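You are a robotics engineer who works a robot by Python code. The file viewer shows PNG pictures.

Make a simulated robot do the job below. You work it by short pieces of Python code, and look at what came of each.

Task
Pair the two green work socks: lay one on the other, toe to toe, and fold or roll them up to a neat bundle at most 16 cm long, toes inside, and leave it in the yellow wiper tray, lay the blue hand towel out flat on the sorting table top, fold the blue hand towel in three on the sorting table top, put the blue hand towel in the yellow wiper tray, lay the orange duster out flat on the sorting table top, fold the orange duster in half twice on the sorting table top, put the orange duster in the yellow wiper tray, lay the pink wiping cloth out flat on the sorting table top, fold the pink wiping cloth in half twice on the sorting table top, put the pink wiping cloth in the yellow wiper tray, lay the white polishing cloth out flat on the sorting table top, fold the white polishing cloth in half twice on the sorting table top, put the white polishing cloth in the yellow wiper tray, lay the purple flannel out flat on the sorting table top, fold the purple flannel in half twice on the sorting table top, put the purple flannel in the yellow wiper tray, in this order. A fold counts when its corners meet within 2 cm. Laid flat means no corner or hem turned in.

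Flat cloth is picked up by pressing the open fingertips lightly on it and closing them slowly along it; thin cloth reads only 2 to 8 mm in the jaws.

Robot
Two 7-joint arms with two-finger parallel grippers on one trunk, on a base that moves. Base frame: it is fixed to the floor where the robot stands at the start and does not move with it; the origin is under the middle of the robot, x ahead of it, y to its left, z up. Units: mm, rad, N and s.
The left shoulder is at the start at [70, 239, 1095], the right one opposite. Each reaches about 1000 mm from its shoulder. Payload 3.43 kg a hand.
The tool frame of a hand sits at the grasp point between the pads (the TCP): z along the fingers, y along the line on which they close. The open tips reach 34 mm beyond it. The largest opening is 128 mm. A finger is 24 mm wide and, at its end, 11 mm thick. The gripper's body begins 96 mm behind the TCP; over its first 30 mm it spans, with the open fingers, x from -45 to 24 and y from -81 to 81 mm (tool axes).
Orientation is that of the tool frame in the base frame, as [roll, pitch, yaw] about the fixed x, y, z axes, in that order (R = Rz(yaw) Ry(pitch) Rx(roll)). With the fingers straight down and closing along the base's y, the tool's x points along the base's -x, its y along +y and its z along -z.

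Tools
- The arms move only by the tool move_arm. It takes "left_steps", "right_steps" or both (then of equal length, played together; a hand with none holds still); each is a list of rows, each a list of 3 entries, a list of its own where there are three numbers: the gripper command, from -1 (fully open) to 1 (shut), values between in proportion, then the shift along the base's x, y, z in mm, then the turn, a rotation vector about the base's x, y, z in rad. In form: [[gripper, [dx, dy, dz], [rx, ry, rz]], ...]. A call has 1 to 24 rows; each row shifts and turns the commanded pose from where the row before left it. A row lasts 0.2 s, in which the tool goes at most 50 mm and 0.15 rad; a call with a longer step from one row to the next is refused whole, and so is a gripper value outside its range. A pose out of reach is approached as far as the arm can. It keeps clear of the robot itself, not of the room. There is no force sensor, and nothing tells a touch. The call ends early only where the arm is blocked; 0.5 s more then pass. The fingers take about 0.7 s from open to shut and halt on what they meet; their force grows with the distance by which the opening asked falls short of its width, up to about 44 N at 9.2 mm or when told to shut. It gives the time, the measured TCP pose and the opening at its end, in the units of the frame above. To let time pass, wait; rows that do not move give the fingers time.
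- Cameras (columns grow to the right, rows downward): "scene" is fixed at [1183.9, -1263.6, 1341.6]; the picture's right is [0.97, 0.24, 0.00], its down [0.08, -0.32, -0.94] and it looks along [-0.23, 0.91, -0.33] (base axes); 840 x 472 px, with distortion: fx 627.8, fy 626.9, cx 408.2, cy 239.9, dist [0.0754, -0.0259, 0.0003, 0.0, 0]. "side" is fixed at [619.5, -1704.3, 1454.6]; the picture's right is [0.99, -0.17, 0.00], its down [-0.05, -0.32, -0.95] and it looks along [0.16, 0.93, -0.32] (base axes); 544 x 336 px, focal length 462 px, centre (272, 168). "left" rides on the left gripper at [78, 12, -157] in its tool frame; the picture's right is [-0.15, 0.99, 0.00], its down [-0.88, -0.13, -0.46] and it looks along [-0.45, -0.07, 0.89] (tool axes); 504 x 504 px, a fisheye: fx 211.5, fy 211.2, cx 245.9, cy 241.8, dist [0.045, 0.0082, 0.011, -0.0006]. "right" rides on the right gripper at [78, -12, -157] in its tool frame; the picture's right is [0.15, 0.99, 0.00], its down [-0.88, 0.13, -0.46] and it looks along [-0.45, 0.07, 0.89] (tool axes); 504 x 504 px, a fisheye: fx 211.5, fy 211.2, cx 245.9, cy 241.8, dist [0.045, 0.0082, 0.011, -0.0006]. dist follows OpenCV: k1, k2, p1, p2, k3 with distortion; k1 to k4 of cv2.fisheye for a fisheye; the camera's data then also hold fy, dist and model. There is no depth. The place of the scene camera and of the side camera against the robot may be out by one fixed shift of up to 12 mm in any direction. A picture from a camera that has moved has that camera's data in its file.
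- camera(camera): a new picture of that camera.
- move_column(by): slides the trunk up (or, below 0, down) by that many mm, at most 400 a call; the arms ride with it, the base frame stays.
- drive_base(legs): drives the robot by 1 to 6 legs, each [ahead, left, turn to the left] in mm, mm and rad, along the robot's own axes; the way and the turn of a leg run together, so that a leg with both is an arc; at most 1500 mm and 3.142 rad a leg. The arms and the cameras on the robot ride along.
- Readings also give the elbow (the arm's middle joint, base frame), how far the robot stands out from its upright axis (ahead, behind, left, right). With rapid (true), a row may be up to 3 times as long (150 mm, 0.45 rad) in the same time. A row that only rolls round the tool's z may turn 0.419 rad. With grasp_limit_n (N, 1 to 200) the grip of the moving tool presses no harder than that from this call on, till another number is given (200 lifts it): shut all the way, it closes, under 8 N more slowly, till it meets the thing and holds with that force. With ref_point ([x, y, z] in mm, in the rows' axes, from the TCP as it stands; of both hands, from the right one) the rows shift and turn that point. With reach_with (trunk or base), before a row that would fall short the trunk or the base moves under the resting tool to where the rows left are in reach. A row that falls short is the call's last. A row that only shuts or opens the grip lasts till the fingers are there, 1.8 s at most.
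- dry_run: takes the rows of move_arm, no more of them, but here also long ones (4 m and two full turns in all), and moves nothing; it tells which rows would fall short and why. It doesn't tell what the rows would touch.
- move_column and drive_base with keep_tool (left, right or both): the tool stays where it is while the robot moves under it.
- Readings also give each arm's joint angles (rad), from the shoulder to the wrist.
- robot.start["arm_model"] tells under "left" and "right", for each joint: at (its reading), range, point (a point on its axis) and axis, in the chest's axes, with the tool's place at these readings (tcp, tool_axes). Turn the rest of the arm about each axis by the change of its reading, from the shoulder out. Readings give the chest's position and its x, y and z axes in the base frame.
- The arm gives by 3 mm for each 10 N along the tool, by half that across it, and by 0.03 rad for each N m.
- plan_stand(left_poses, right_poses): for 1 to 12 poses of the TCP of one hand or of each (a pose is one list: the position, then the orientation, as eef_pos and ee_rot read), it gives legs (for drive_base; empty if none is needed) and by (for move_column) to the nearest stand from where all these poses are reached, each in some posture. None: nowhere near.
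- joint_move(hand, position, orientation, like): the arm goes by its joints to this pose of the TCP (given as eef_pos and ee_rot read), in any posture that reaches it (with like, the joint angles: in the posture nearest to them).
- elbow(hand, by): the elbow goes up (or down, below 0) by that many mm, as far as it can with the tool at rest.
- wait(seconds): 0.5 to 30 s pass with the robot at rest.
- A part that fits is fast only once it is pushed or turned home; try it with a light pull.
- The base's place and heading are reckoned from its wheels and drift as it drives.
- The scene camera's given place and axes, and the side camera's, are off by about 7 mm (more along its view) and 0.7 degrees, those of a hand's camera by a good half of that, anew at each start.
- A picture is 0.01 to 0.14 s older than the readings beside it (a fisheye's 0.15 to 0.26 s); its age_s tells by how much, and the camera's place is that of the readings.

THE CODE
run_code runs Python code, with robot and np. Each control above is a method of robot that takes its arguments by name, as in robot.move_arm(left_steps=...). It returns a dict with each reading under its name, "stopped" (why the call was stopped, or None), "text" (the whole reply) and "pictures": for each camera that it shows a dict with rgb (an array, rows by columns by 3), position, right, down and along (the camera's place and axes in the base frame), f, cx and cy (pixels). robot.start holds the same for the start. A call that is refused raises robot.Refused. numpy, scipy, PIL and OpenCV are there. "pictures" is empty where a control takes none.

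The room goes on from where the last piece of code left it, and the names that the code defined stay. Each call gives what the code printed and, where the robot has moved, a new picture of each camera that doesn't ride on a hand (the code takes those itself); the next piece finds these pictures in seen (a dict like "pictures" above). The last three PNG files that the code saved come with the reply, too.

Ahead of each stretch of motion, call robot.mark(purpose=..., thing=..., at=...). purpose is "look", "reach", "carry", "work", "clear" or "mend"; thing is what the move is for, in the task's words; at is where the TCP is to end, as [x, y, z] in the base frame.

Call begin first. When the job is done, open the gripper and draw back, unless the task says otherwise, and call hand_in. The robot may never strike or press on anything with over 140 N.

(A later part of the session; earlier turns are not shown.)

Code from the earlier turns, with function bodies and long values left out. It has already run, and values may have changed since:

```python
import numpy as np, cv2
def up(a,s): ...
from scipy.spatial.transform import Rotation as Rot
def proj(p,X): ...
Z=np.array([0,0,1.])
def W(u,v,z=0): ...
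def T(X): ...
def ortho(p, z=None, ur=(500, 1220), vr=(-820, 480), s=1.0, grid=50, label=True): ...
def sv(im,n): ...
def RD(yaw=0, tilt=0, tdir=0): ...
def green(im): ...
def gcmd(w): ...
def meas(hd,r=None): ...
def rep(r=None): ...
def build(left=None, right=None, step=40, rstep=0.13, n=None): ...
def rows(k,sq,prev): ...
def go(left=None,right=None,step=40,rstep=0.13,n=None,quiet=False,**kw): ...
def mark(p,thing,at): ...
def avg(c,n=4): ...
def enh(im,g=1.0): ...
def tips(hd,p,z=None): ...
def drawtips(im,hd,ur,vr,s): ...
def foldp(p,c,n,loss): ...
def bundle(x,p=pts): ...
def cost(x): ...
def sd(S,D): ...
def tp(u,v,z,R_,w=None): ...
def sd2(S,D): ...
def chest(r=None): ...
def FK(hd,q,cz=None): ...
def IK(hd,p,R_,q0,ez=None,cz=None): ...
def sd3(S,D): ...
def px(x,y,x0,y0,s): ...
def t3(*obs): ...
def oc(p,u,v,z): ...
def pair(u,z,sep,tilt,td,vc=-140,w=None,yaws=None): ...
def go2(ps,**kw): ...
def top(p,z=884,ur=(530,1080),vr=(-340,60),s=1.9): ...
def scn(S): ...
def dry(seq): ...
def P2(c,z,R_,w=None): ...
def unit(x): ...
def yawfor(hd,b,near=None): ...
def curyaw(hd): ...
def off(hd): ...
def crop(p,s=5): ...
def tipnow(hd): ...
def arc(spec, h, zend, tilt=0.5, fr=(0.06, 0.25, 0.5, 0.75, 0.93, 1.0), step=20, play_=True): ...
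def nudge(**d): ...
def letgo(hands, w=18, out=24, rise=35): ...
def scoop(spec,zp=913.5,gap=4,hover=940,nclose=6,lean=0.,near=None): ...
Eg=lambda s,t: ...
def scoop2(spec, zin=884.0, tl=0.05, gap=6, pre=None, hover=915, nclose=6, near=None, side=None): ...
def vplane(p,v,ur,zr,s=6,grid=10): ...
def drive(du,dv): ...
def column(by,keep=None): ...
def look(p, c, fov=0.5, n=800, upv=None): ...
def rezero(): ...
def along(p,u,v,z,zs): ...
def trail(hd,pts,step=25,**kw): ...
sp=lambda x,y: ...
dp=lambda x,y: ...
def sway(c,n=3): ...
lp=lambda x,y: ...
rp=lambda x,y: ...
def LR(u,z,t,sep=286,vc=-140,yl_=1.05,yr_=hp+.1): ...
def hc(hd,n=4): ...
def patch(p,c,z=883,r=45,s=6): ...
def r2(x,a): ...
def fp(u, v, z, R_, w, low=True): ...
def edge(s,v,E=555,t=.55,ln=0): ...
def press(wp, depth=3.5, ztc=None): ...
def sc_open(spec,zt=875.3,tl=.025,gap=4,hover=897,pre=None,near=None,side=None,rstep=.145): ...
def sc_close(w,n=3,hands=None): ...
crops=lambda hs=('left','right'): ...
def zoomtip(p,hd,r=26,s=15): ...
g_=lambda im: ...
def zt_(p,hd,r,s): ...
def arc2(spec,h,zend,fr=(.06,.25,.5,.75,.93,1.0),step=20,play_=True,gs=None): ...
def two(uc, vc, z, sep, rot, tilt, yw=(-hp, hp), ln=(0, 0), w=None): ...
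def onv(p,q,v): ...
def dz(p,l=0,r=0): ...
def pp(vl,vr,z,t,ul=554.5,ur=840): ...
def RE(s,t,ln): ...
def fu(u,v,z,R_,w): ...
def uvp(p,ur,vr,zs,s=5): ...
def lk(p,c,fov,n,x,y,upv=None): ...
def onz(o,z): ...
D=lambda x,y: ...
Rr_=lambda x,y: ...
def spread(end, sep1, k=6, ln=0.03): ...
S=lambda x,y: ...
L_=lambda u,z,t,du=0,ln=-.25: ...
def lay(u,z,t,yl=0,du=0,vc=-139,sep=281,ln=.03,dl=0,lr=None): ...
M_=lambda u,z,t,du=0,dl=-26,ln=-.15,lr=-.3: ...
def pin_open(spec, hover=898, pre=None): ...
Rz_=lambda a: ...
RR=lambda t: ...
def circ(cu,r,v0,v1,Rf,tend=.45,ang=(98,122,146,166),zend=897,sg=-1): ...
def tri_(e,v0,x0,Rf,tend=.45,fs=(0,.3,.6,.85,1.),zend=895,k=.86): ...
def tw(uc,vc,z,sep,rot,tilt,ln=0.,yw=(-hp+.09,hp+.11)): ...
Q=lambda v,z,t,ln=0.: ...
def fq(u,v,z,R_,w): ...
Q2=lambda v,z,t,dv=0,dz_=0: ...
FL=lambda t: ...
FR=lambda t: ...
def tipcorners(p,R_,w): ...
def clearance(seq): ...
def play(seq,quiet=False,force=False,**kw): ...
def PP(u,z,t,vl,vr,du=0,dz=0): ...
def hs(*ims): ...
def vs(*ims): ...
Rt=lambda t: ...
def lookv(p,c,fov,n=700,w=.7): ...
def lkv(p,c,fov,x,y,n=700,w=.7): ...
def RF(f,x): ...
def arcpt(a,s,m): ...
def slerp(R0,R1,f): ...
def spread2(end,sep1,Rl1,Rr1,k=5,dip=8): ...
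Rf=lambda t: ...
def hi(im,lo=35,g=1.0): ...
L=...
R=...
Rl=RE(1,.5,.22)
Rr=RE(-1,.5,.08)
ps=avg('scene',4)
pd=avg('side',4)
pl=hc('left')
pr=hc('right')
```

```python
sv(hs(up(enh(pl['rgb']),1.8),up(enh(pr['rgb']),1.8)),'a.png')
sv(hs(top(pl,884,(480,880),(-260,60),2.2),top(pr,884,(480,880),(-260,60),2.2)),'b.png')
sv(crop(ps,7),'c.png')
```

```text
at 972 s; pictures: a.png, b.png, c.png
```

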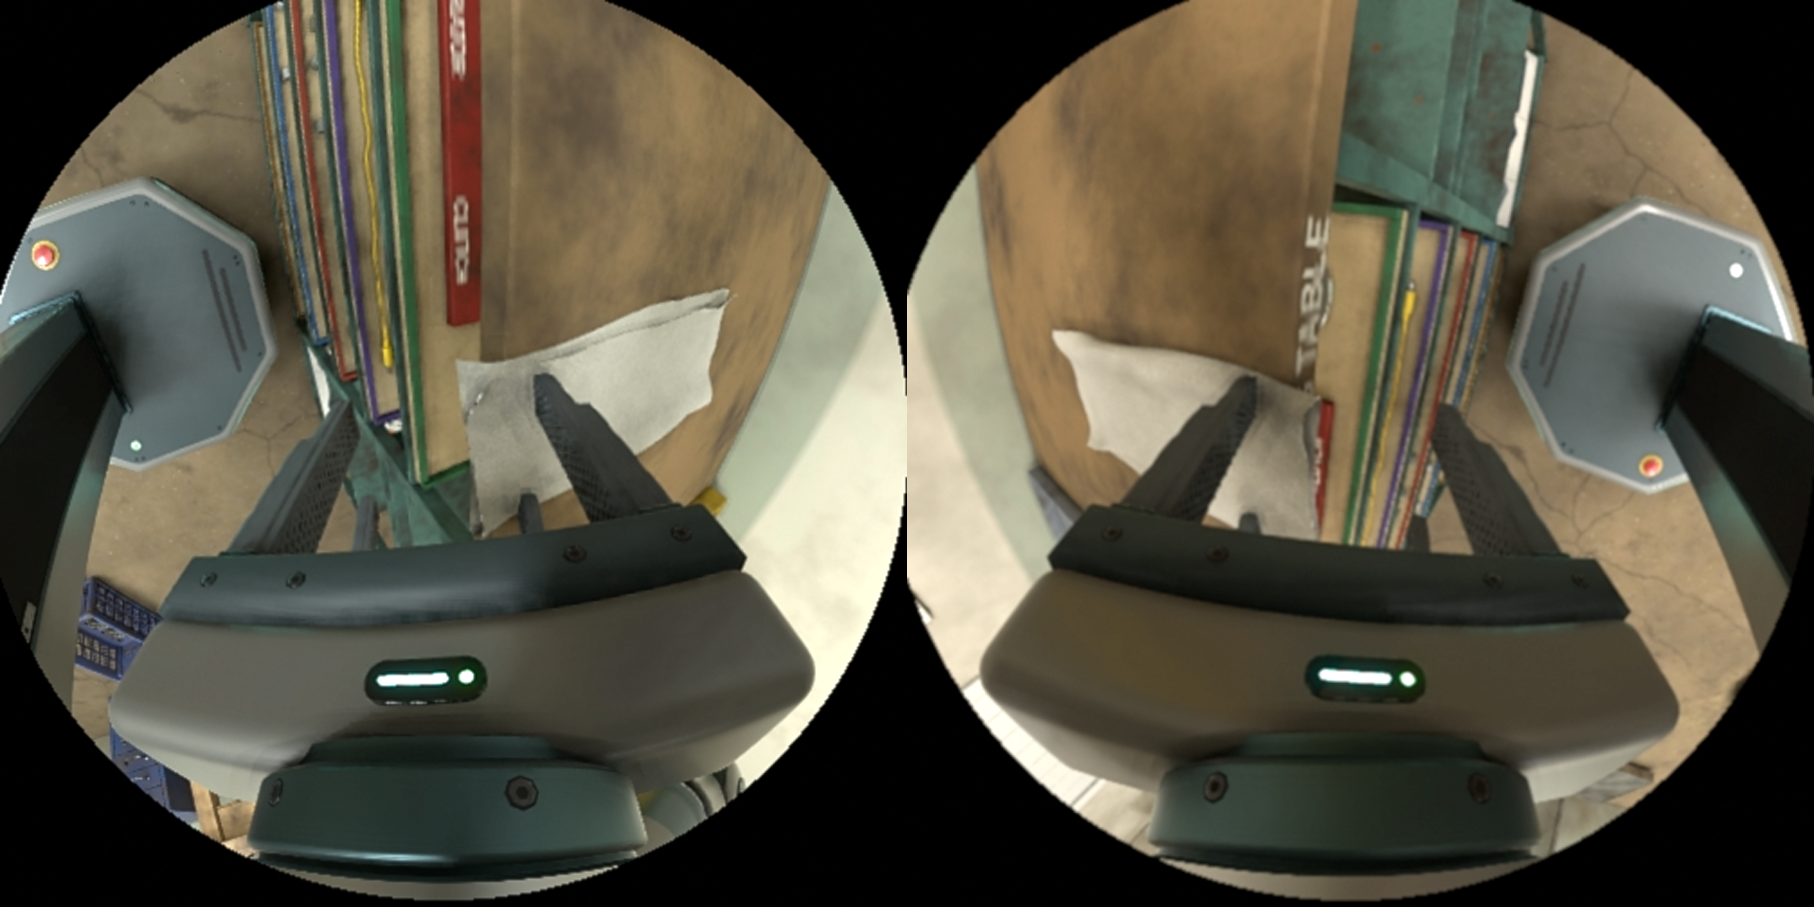

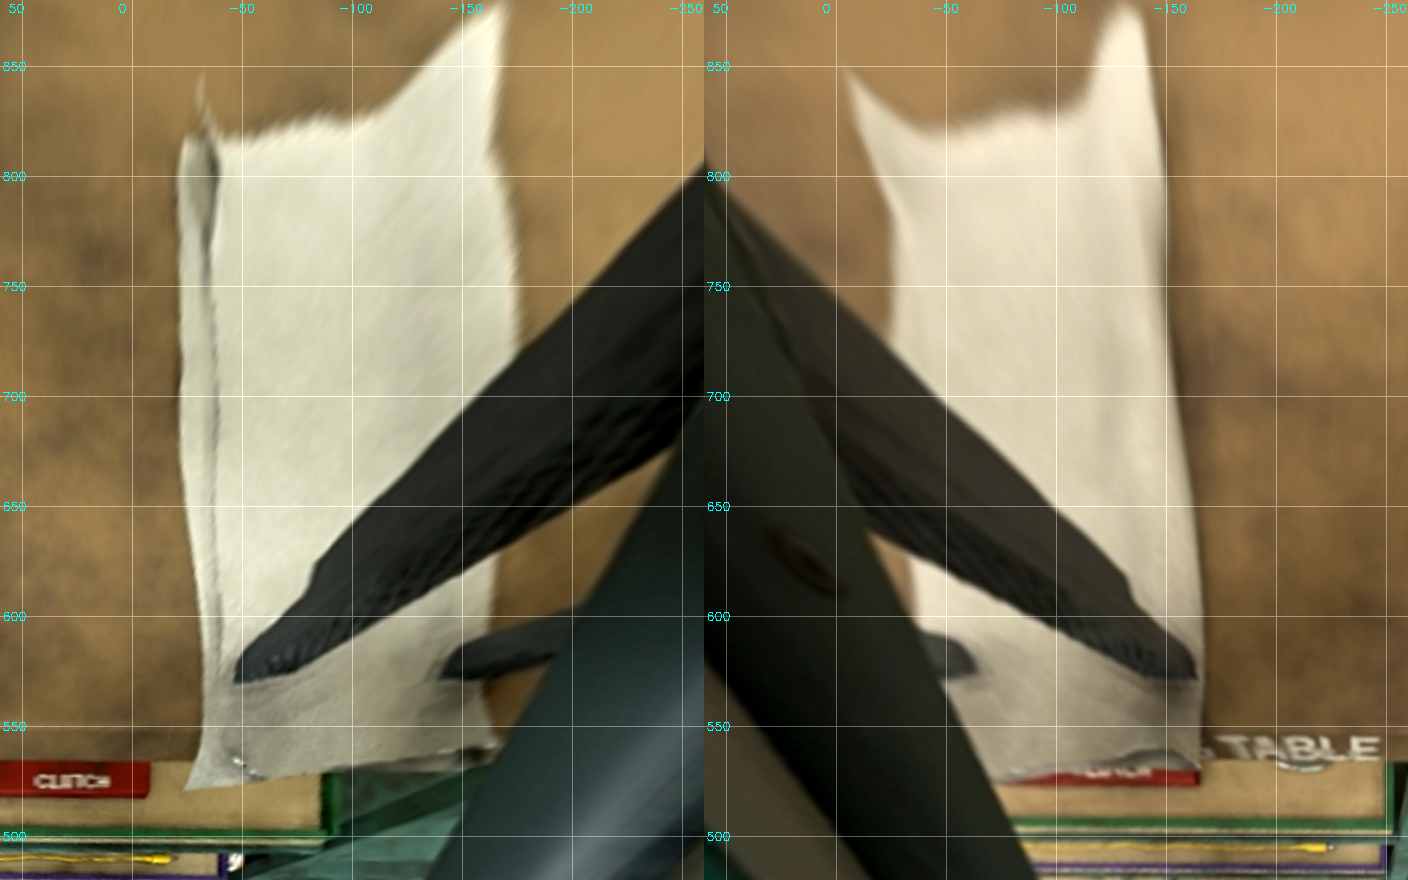

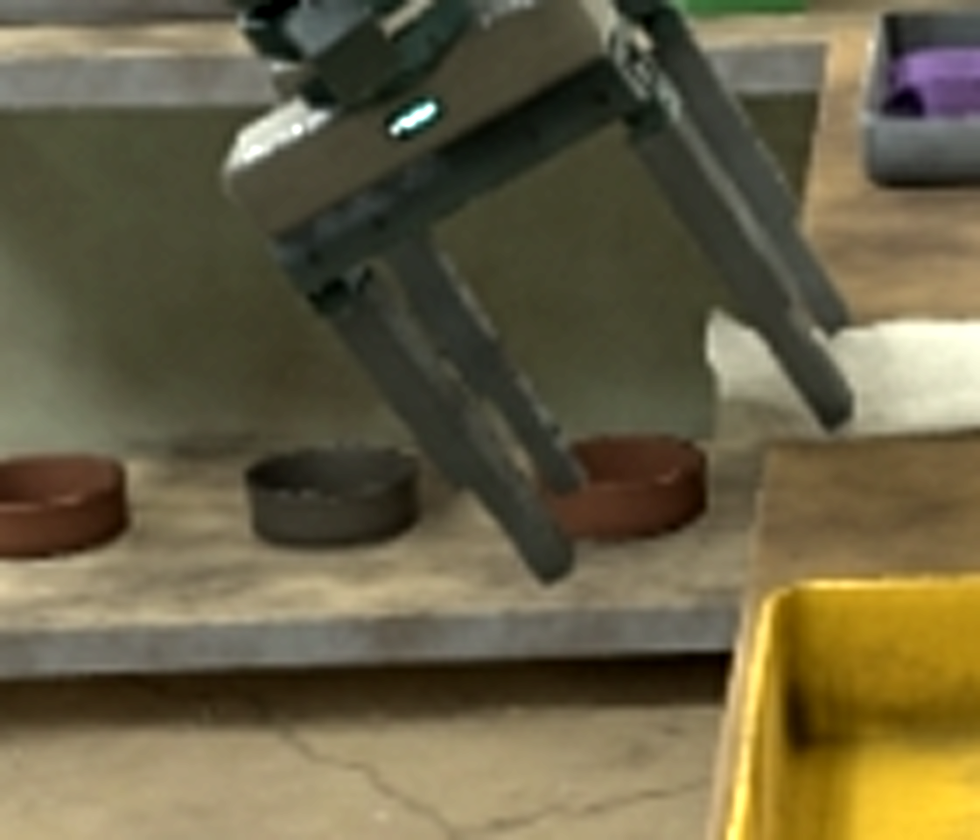

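```python
sv(hs(look(pl,(530,-45,885),.4,800),look(pr,(532,-150,885),.4,800)),'a.png')
sv(hs(look(ps,(535,-90,885),.09,800),look(pd,(535,-90,885),.09,800)),'b.png')
```

```text
at 972 s; pictures: a.png, b.png
```

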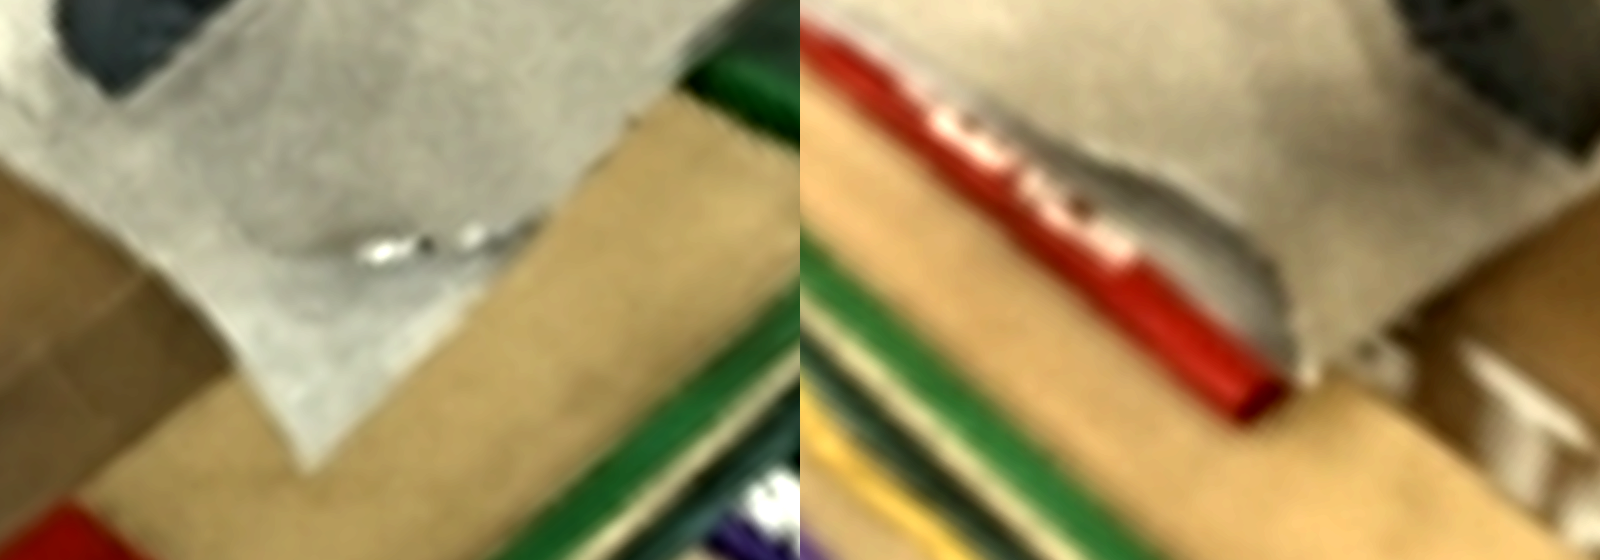

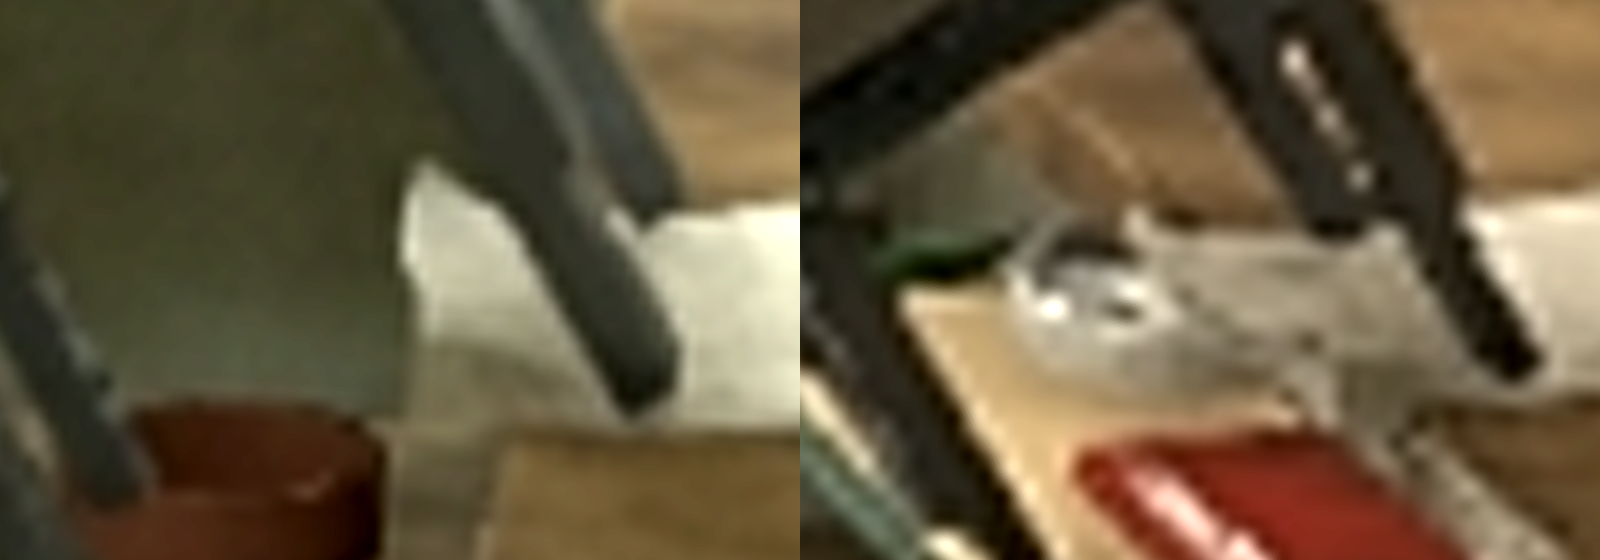

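```python
for xy in [(310,470),(260,250),(370,250),(540,215),(190,170),(115,100)]:
    print(xy,onz(lk(pl,(530,-45,885),.4,800,*xy),885))
def lookr(p,c,fov=.5,n=800,upv=None):
    X=W(*c); a=unit(X-p['position']); r=unit(np.cross(a,Z if upv is None else upv)); d=np.cross(a,r)
    t=np.linspace(-fov/2,fov/2,n); tt=t[int(n*.15):int(n*.85)]; xx,yy=np.meshgrid(t,tt)
    q=proj(p,p['position']+300*(a+xx[...,None]*r+yy[...,None]*d)).astype(np.float32)
    return cv2.remap(p['rgb'],q[...,0],q[...,1],cv2.INTER_CUBIC)
pl=hc('left',10)
sv(hs(hi(lookr(pl,(540,-45,885),.45,900),45),hi(ortho(pl,885,(505,625),(-100,0),6,grid=10),45)),'a.png')
```

```text
(310, 470) [520.4 -23.1 885. ]
(260, 250) [542.3 -39.3 885. ]
(370, 250) [534.7 -46.1 885. ]
(540, 215) [525.9 -60.4 885. ]
(190, 170) [555.3 -42.8 885. ]
(115, 100) [568.7 -45.2 885. ]
at 972 s; pictures: a.png
```

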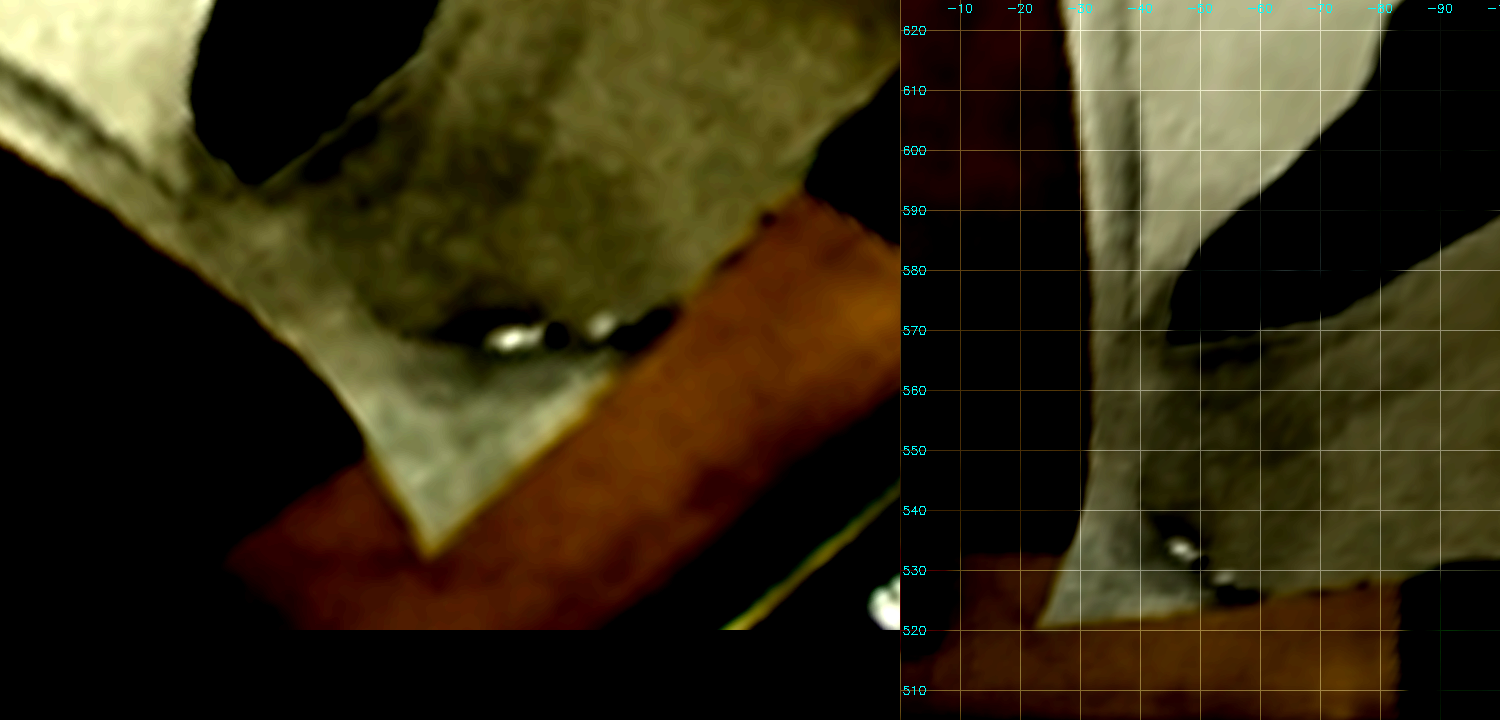

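```python
o1=lk(ps,(535,-90,885),.09,800,425,160); o2=lk(pl,(530,-45,885),.4,800,370,250); o3=lk(pl,(530,-45,885),.4,800,310,470); o4=lk(pd,(535,-90,885),.09,800,335,205)
print(t3(o1,o2),t3(o1,o3),t3(o4,o2),t3(o4,o3))
print(T(pl['position']),T(pr['position']))
for z in (880,885,890,895,900,905): print(z,onz(o2,z),onz(o3,z))
sv(hs(look(pr,(535,-60,885),.5,900),look(pl,(535,-150,885),.5,900)),'a.png')
```

```text
(array([533.6, -41.4, 891.8]), [3.1, 3.1]) (array([528.6, -23.6, 884.9]), [7.1, 7.1]) (array([534.2, -44.6, 887.8]), [1.3, 1.3]) (array([533.2, -29.7, 879.5]), [8.1, 8.1])
[ 442.85974549   52.63264154 1012.67884367] [ 445.06764501 -243.79299986 1024.22727674]
880 [538.3 -50.  880. ] [523.5 -26.  880. ]
885 [534.7 -46.1 885. ] [520.4 -23.1 885. ]
890 [531.1 -42.2 890. ] [517.4 -20.1 890. ]
895 [527.5 -38.4 895. ] [514.4 -17.1 895. ]
900 [523.9 -34.5 900. ] [511.3 -14.2 900. ]
905 [520.3 -30.6 905. ] [508.3 -11.2 905. ]
at 972 s; pictures: a.png
```

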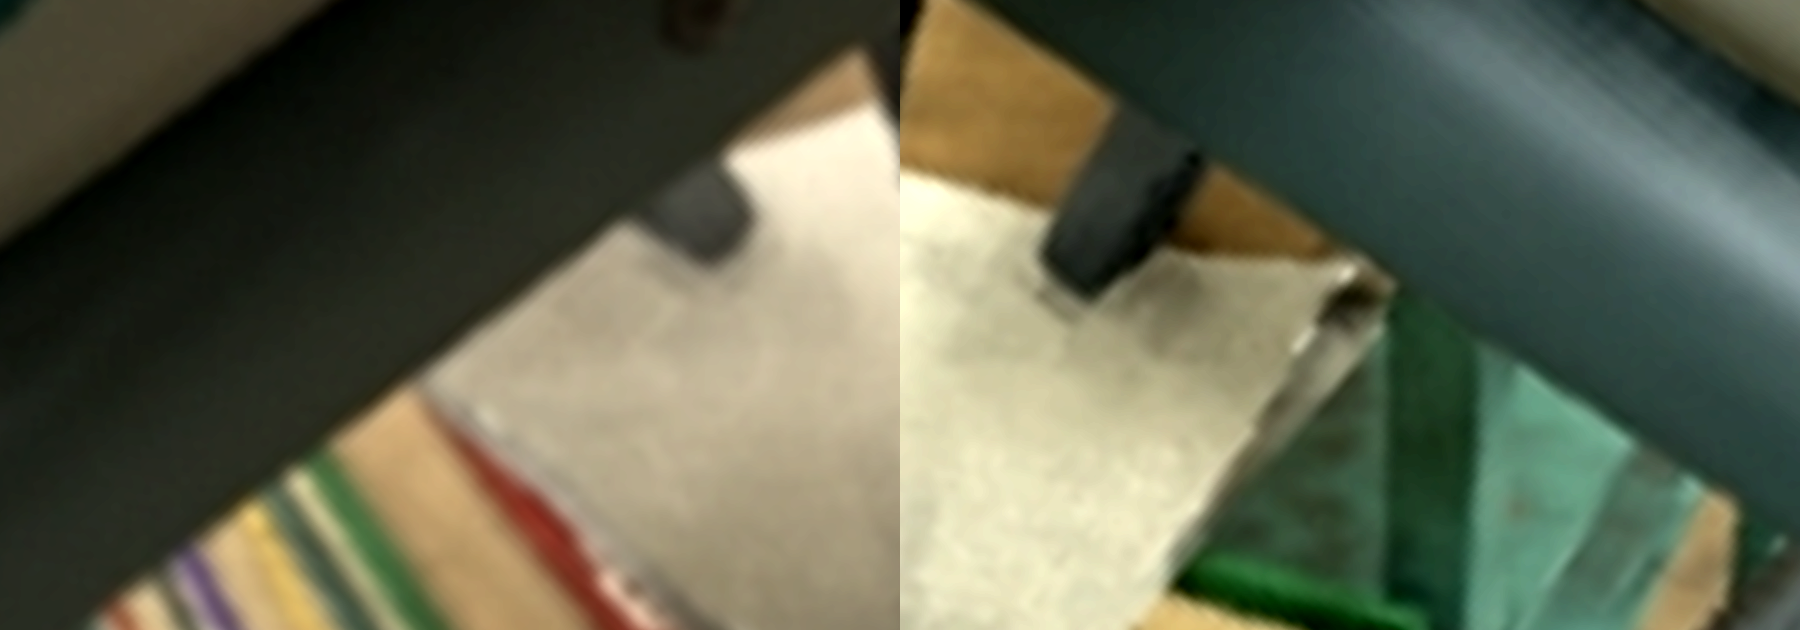

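```python
mark('reach','white polishing cloth',(548,-98,893))
Rl=RE(1,.9,.2); Rr=RE(-1,.9,.08)
Rl0=RE(1,.62,.22); Rr0=RE(-1,.62,.08)
vl,vr=-42,-153
L=[fu(566,-53,896,Rl0,94),fp(534,vl,860,Rl,58),fp(534,vl,880,Rl,46),fp(537,vl,892,Rl,38)]
R=[fu(569,-150,896,Rr0,94),fp(541,vr,860,Rr,58),fp(541,vr,880,Rr,46),fp(544,vr,892,Rr,36)]
go(L,R,step=[12,18,10,7],rstep=.1,quiet=True); rep()
pl=hc('left'); pr=hc('right'); ps=avg('scene',4)
sv(hs(look(pl,(540,-45,892),.6,800),look(pr,(545,-150,892),.6,800)),'a.png')
sv(hs(look(ps,(545,-90,890),.12,800),top(pl,884,(480,880),(-260,60),1.6)),'b.png')
```

```text
left [524.8 -36.9 928.1] err [ 2.7 -2.   0.8] rot 0.008 w 37.5 q [0.5, 0.58, -1.98, 2.31, -0.66, -1.75, 0.36]
right [ 529.2 -155.5  928. ] err [0.7 0.3 0.9] rot 0.008 w 35.5 q [0.62, 0.26, -2.07, 2.18, -0.44, -2.01, 0.36]
t 974.9 stopped None chest z 1430.5
at 975 s; pictures: scene, side, a.png, b.png
```

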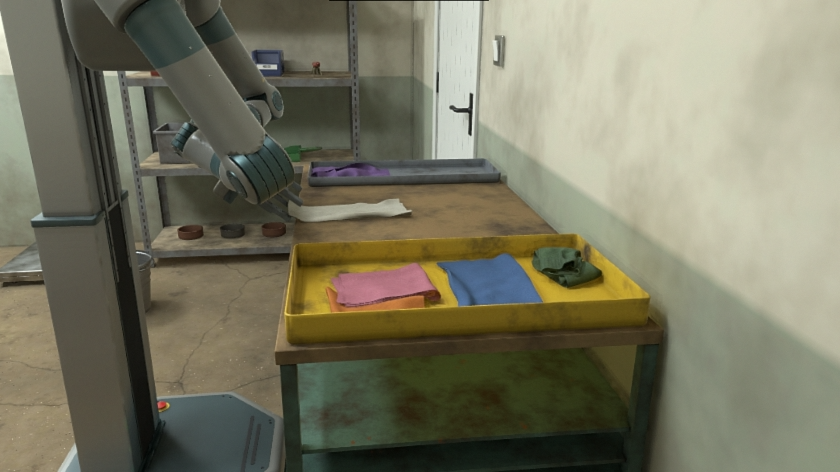

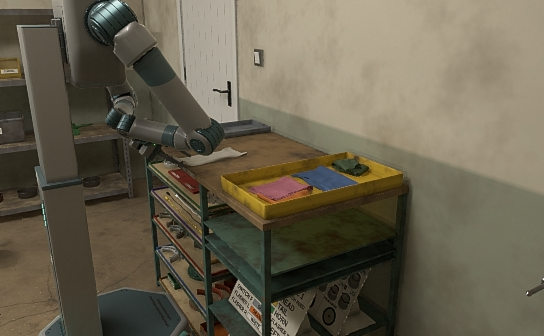

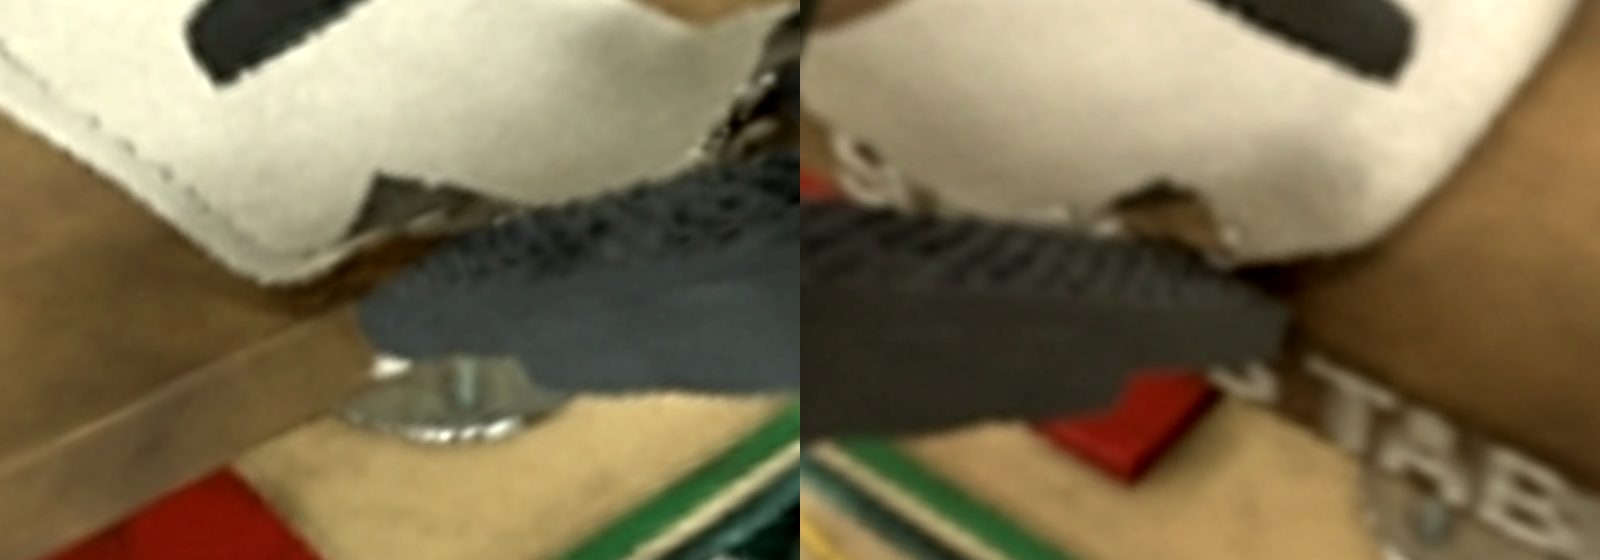

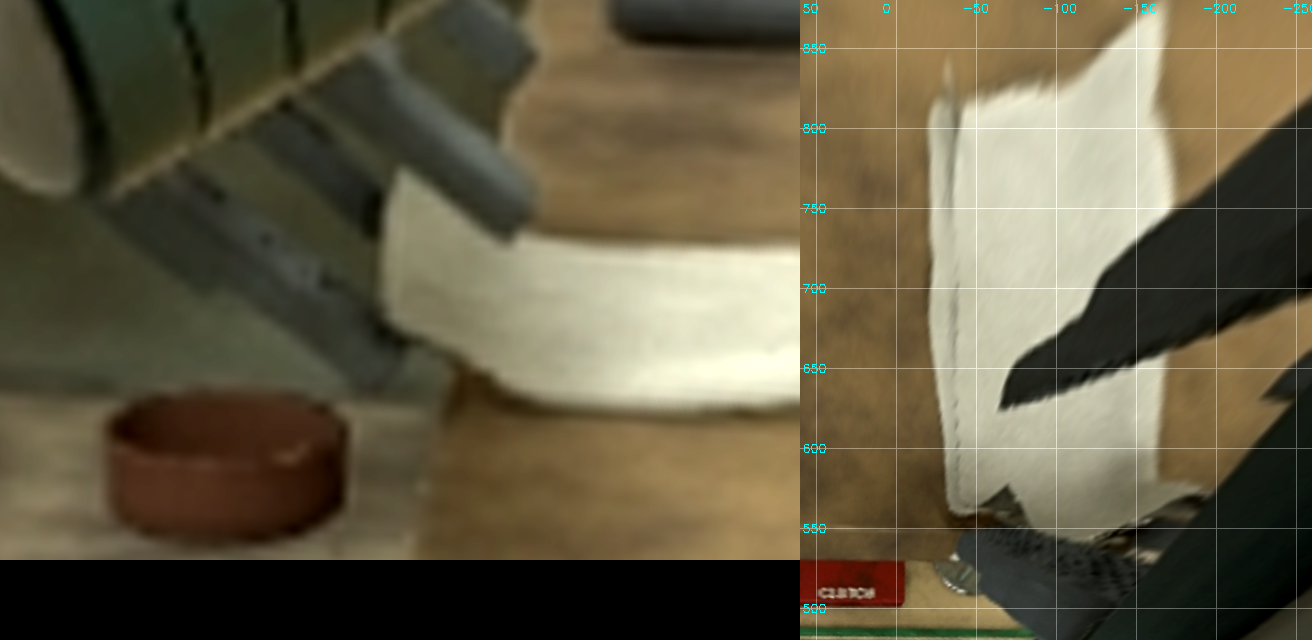

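```python
o1=lk(ps,(545,-90,890),.12,800,400,172); o2=lk(pl,(540,-45,892),.6,800,378,175); o3=lk(pl,(540,-45,892),.6,800,445,208)
print(t3(o1,o2),t3(o1,o3))
for z in (890,895,900,905,910,915,920): print(z,onz(o2,z),onz(o3,z),onz(lk(pr,(545,-150,892),.6,800,365,180),z),onz(lk(pr,(545,-150,892),.6,800,432,238),z),onz(lk(pr,(545,-150,892),.6,800,440,265),z))
print(onz(lk(pl,(540,-45,892),.6,800,270,283),886))
o4=lk(ps,(545,-90,890),.12,800,385,320); print(t3(o4,lk(pr,(545,-150,892),.6,800,365,180)),t3(o4,lk(pr,(545,-150,892),.6,800,432,238)))
pl=hc('left',8); pr=hc('right',8)
sv(hs(look(pl,(540,-45,900),.35,900),look(pr,(540,-152,900),.35,900)),'a.png')
sv(hs(look(pr,(540,-45,900),.35,900),look(pl,(540,-152,900),.35,900)),'b.png')
```

```text
(array([544.3, -46.4, 906.4]), [2.7, 2.7]) (array([540.8, -52.6, 904.4]), [2.6, 2.6])
890 [568.9 -63.3 890. ] [553.2 -65.8 890. ] [ 565.4 -127.6  890. ] [ 558.8 -146.6  890. ] [ 553.8 -151.8  890. ]
895 [562.7 -58.5 895. ] [547.6 -60.9 895. ] [ 559.9 -131.8  895. ] [ 553.6 -150.2  895. ] [ 548.8 -155.1  895. ]
900 [556.5 -53.7 900. ] [542. -56. 900.] [ 554.5 -136.   900. ] [ 548.4 -153.7  900. ] [ 543.7 -158.5  900. ]
905 [550.2 -48.8 905. ] [536.4 -51.  905. ] [ 549.  -140.3  905. ] [ 543.2 -157.3  905. ] [ 538.7 -161.9  905. ]
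910 [544. -44. 910.] [530.7 -46.1 910. ] [ 543.6 -144.5  910. ] [ 538.  -160.9  910. ] [ 533.7 -165.2  910. ]
915 [537.8 -39.2 915. ] [525.1 -41.2 915. ] [ 538.2 -148.8  915. ] [ 532.8 -164.4  915. ] [ 528.7 -168.6  915. ]
920 [531.5 -34.4 920. ] [519.5 -36.3 920. ] [ 532.7 -153.   920. ] [ 527.6 -168.   920. ] [ 523.6 -172.   920. ]
[558.9 -32.7 886. ]
(array([ 547.8, -140.7,  899.7]), [5.0, 5.0]) (array([ 546.7, -154.8,  900.4]), [1.0, 1.0])
at 975 s; pictures: a.png, b.png
```

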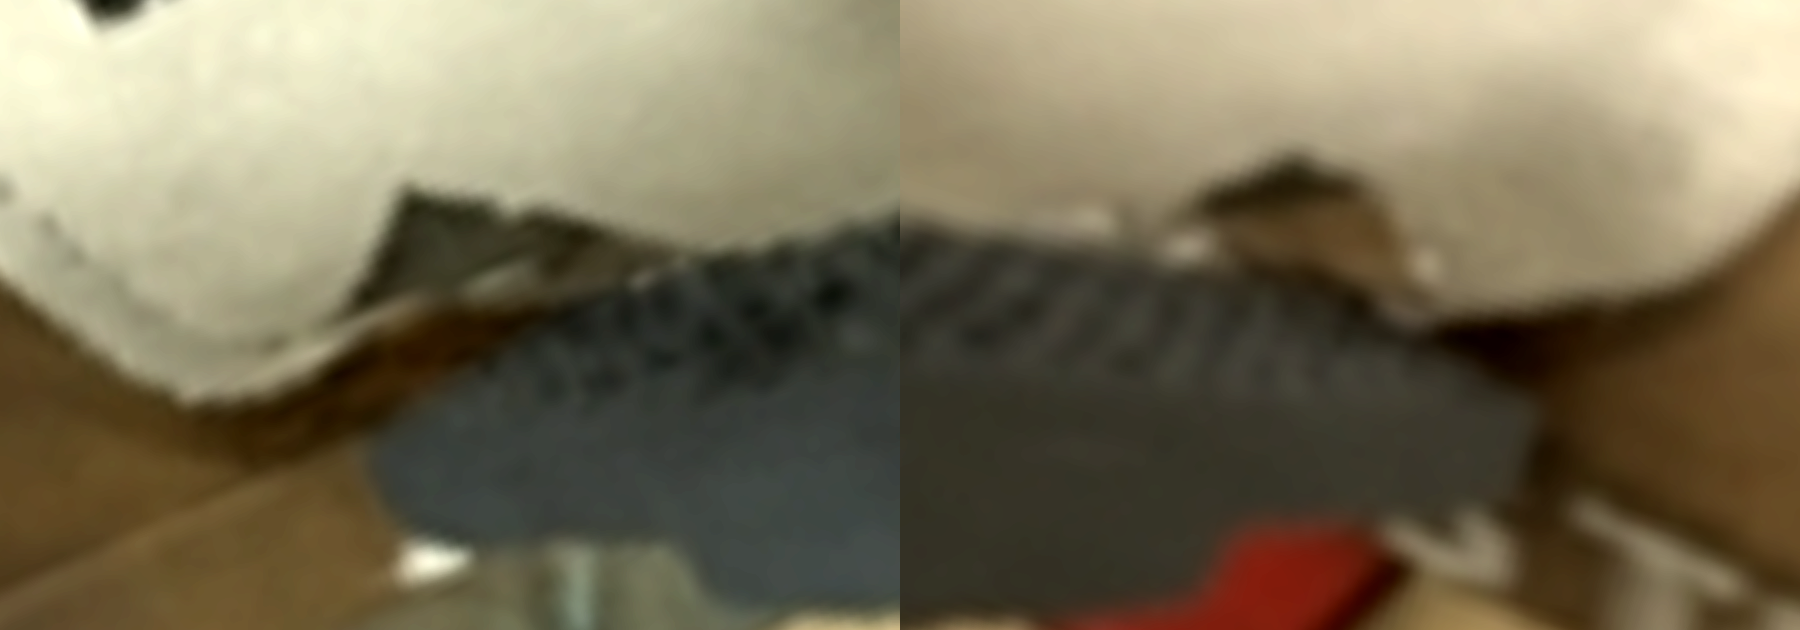

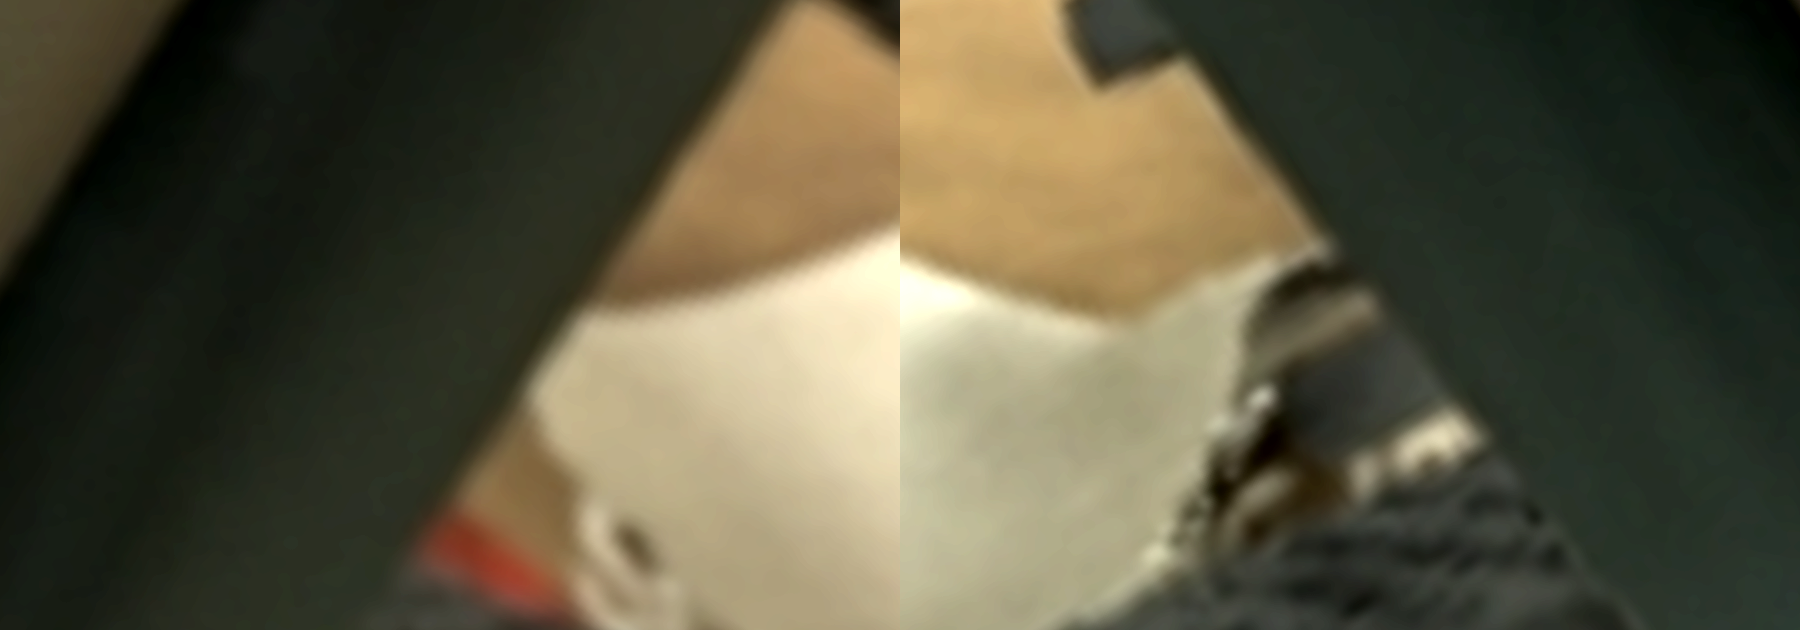

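```python
L=[tp(550,-41,896,Rl,22),tp(551,-41,895,Rl,0)]
R=[tp(556,-153,895,Rr,22),tp(557,-153,894,Rr,0)]
go(L,R,step=[6,6],n=[3,4],quiet=True); rep()
pl=hc('left'); pr=hc('right'); ps=avg('scene',4)
sv(hs(look(pl,(545,-45,897),.45,900),look(pr,(550,-152,897),.45,900)),'a.png')
sv(hs(top(pl,884,(480,880),(-260,60),2.2),top(pr,884,(480,880),(-260,60),2.2)),'b.png')
```

```text
left [526.7 -38.8 917.8] err [ 2.3 -2.   2.1] rot 0.009 w 2.1 q [0.49, 0.58, -1.98, 2.27, -0.67, -1.72, 0.38]
right [ 529.3 -155.1  914. ] err [-1.1 -0.4 -1.1] rot 0.004 w 2.2 q [0.46, 0.32, -1.9, 2.15, -0.57, -1.89, 0.2]
t 982.9 stopped None chest z 1430.4
at 983 s; pictures: scene, side, a.png, b.png
```

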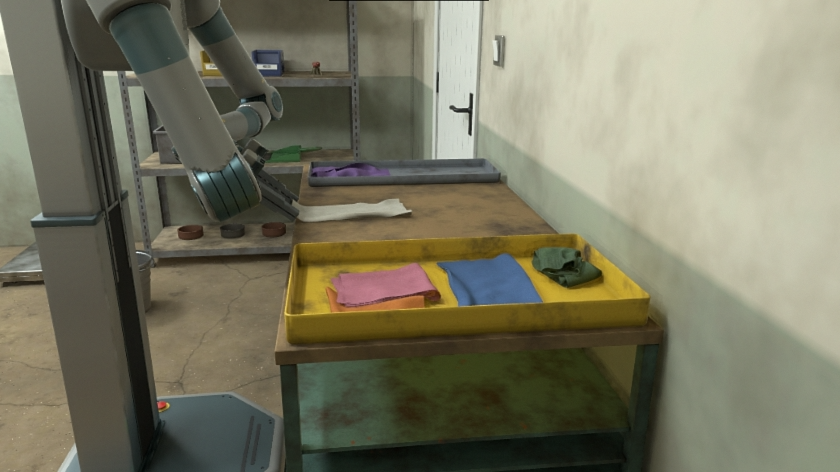

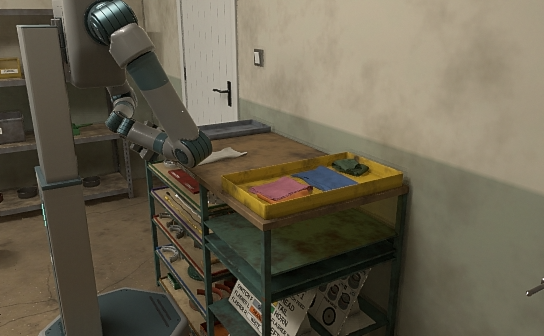

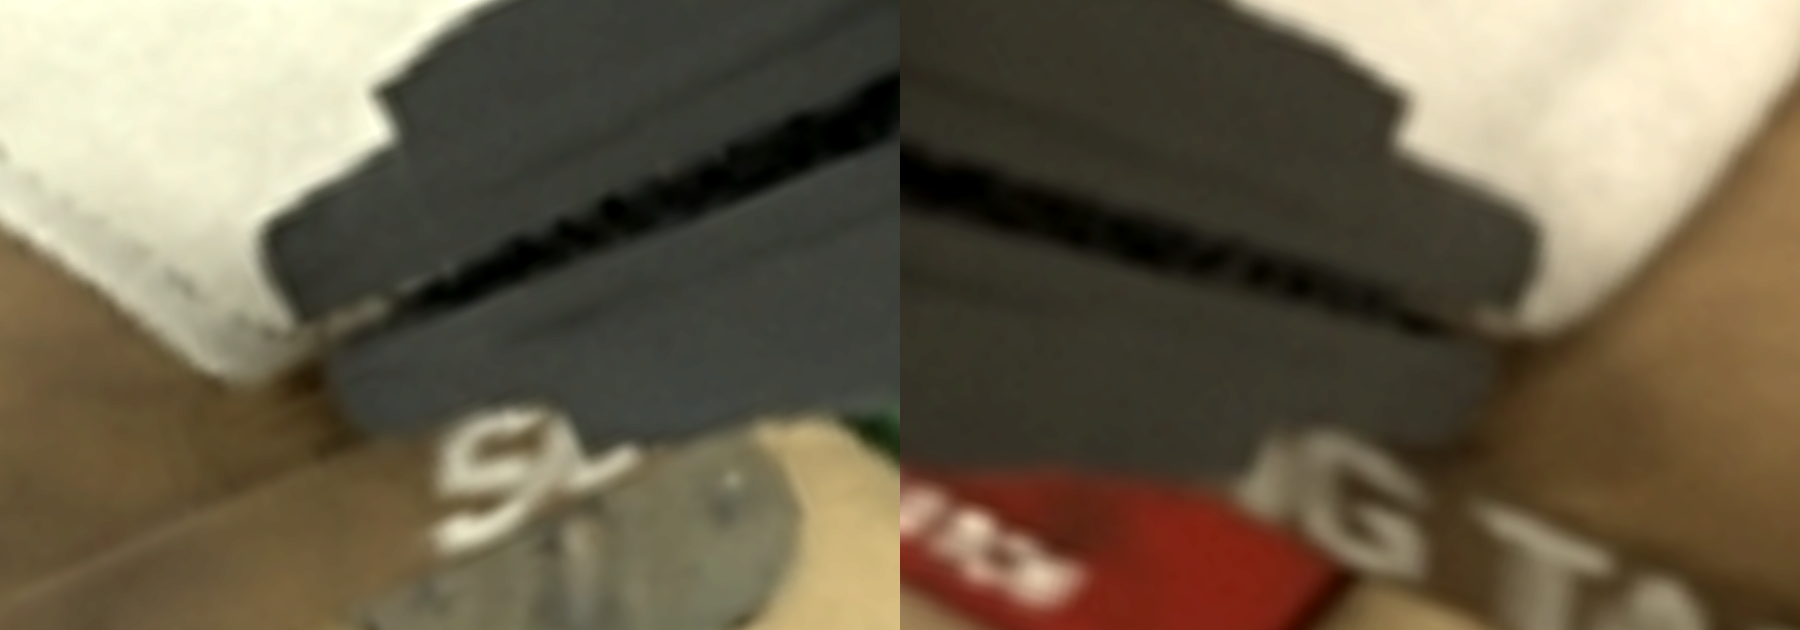

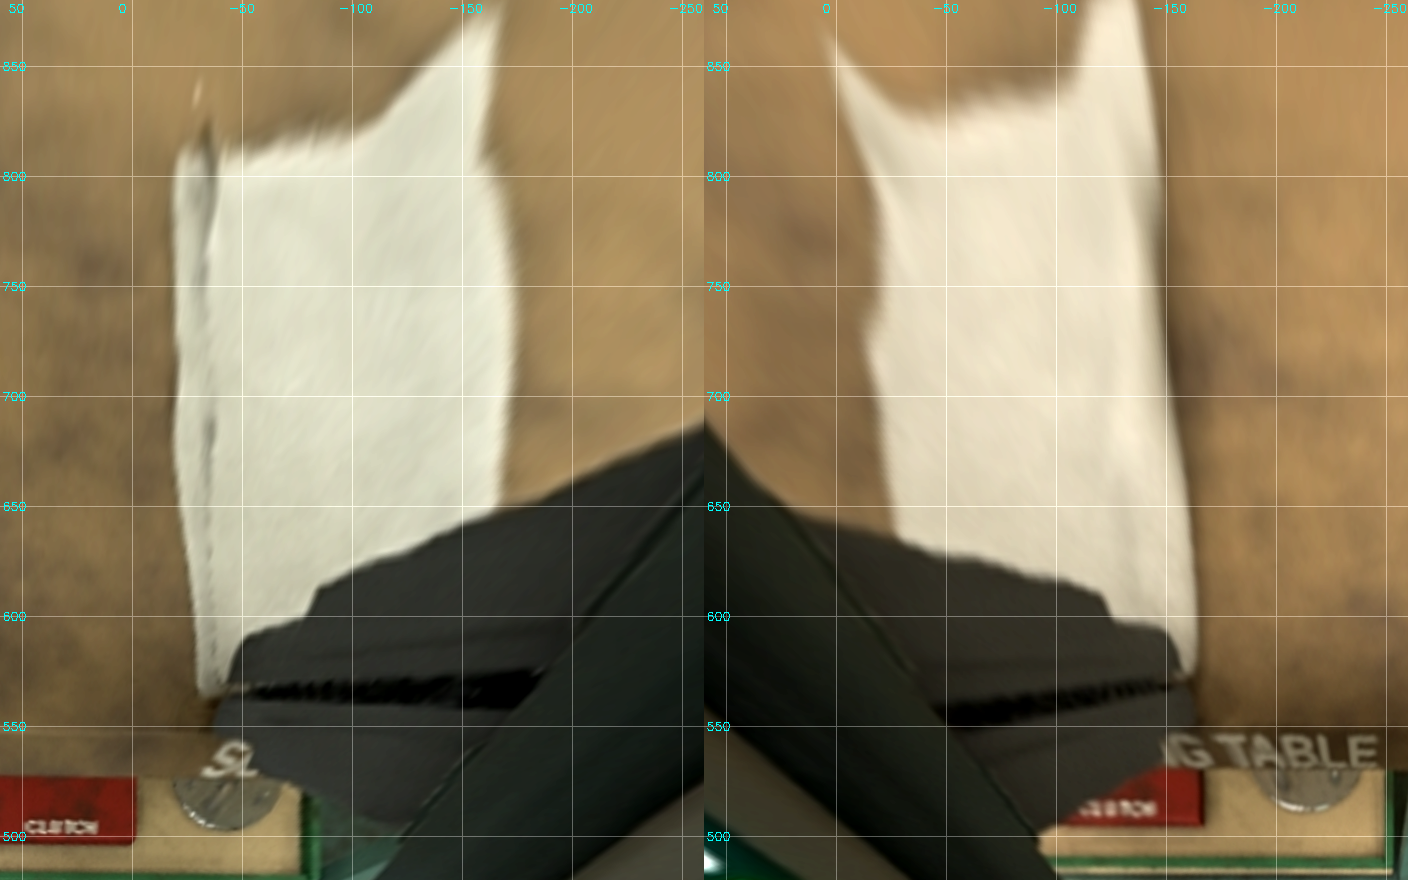

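```python
def PW(c,z,t,yaw,sep=112):
    d=np.array([-np.sin(yaw),np.cos(yaw)]); c=np.array(c,float); Ry=Rot.from_euler('z',yaw)
    return [tp(*(c+d*sep/2),z,Ry*RE(1,t,.16)),tp(*(c-d*sep/2),z,Ry*RE(-1,t,.1))]
for te in (-.4,-.55,-.7):
    ps_=[PW((582,-95),935,.7,.05),PW((625,-93),978,.42,.06),PW((672,-90),1008,.12,.07),PW((735,-86),960,te*.55,.09),PW((790,-81),900,te,.1)]
    sq=build([p[0] for p in ps_],[p[1] for p in ps_],20,.1)
    print(te,clearance(sq),dry(sq)[:300])
```

```text
-0.4 None every row is in reach
-0.55 None every row is in reach
-0.7 None right hand would fall short: row 22 (row 22: the arm is stretched; short by 18.0 mm and 0.052 rad; the last pose is in reach with the trunk moved by -100.0 mm; with reach_with the robot looks for a place from which the rows are in reach)
at 983 s; pictures: scene, side
```

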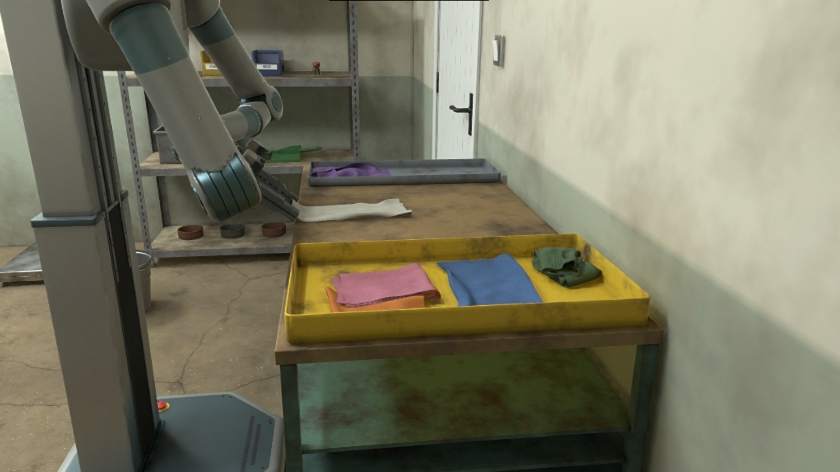

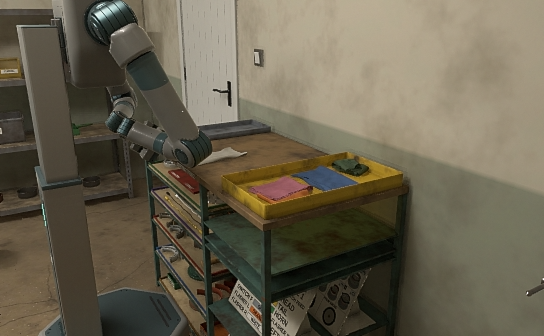

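```python
mark('work','white polishing cloth',(792,-82,900))
ps_=[PW((580,-95),935,.68,.05),PW((623,-93),979,.4,.06),PW((672,-90),1010,.08,.07),PW((715,-87),985,-.2,.08),PW((752,-85),948,-.38,.09)]
go2(ps_,step=18,rstep=.09,quiet=True); rep()
pl=hc('left'); pr=hc('right'); ps=avg('scene',4)
sv(hs(top(pl,884,(600,900),(-220,40),3),top(pr,884,(600,900),(-220,40),3)),'b.png')
sv(look(ps,(730,-90,920),.25,1000),'a.png')
```

```text
left [761.  -25.1 981.4] err [ 1.9 -2.   2.2] rot 0.010 w 2.1 q [1.02, 0.5, -1.32, 1.5, 1.5, -1.57, -0.56]
right [ 770.3 -143.2  980.9] err [ 0.4 -0.4  1.5] rot 0.007 w 2.2 q [1.03, 0.19, -1.28, 1.28, 1.38, -1.72, -0.65]
t 987.5 stopped None chest z 1431.1
at 988 s; pictures: scene, side, b.png, a.png
```

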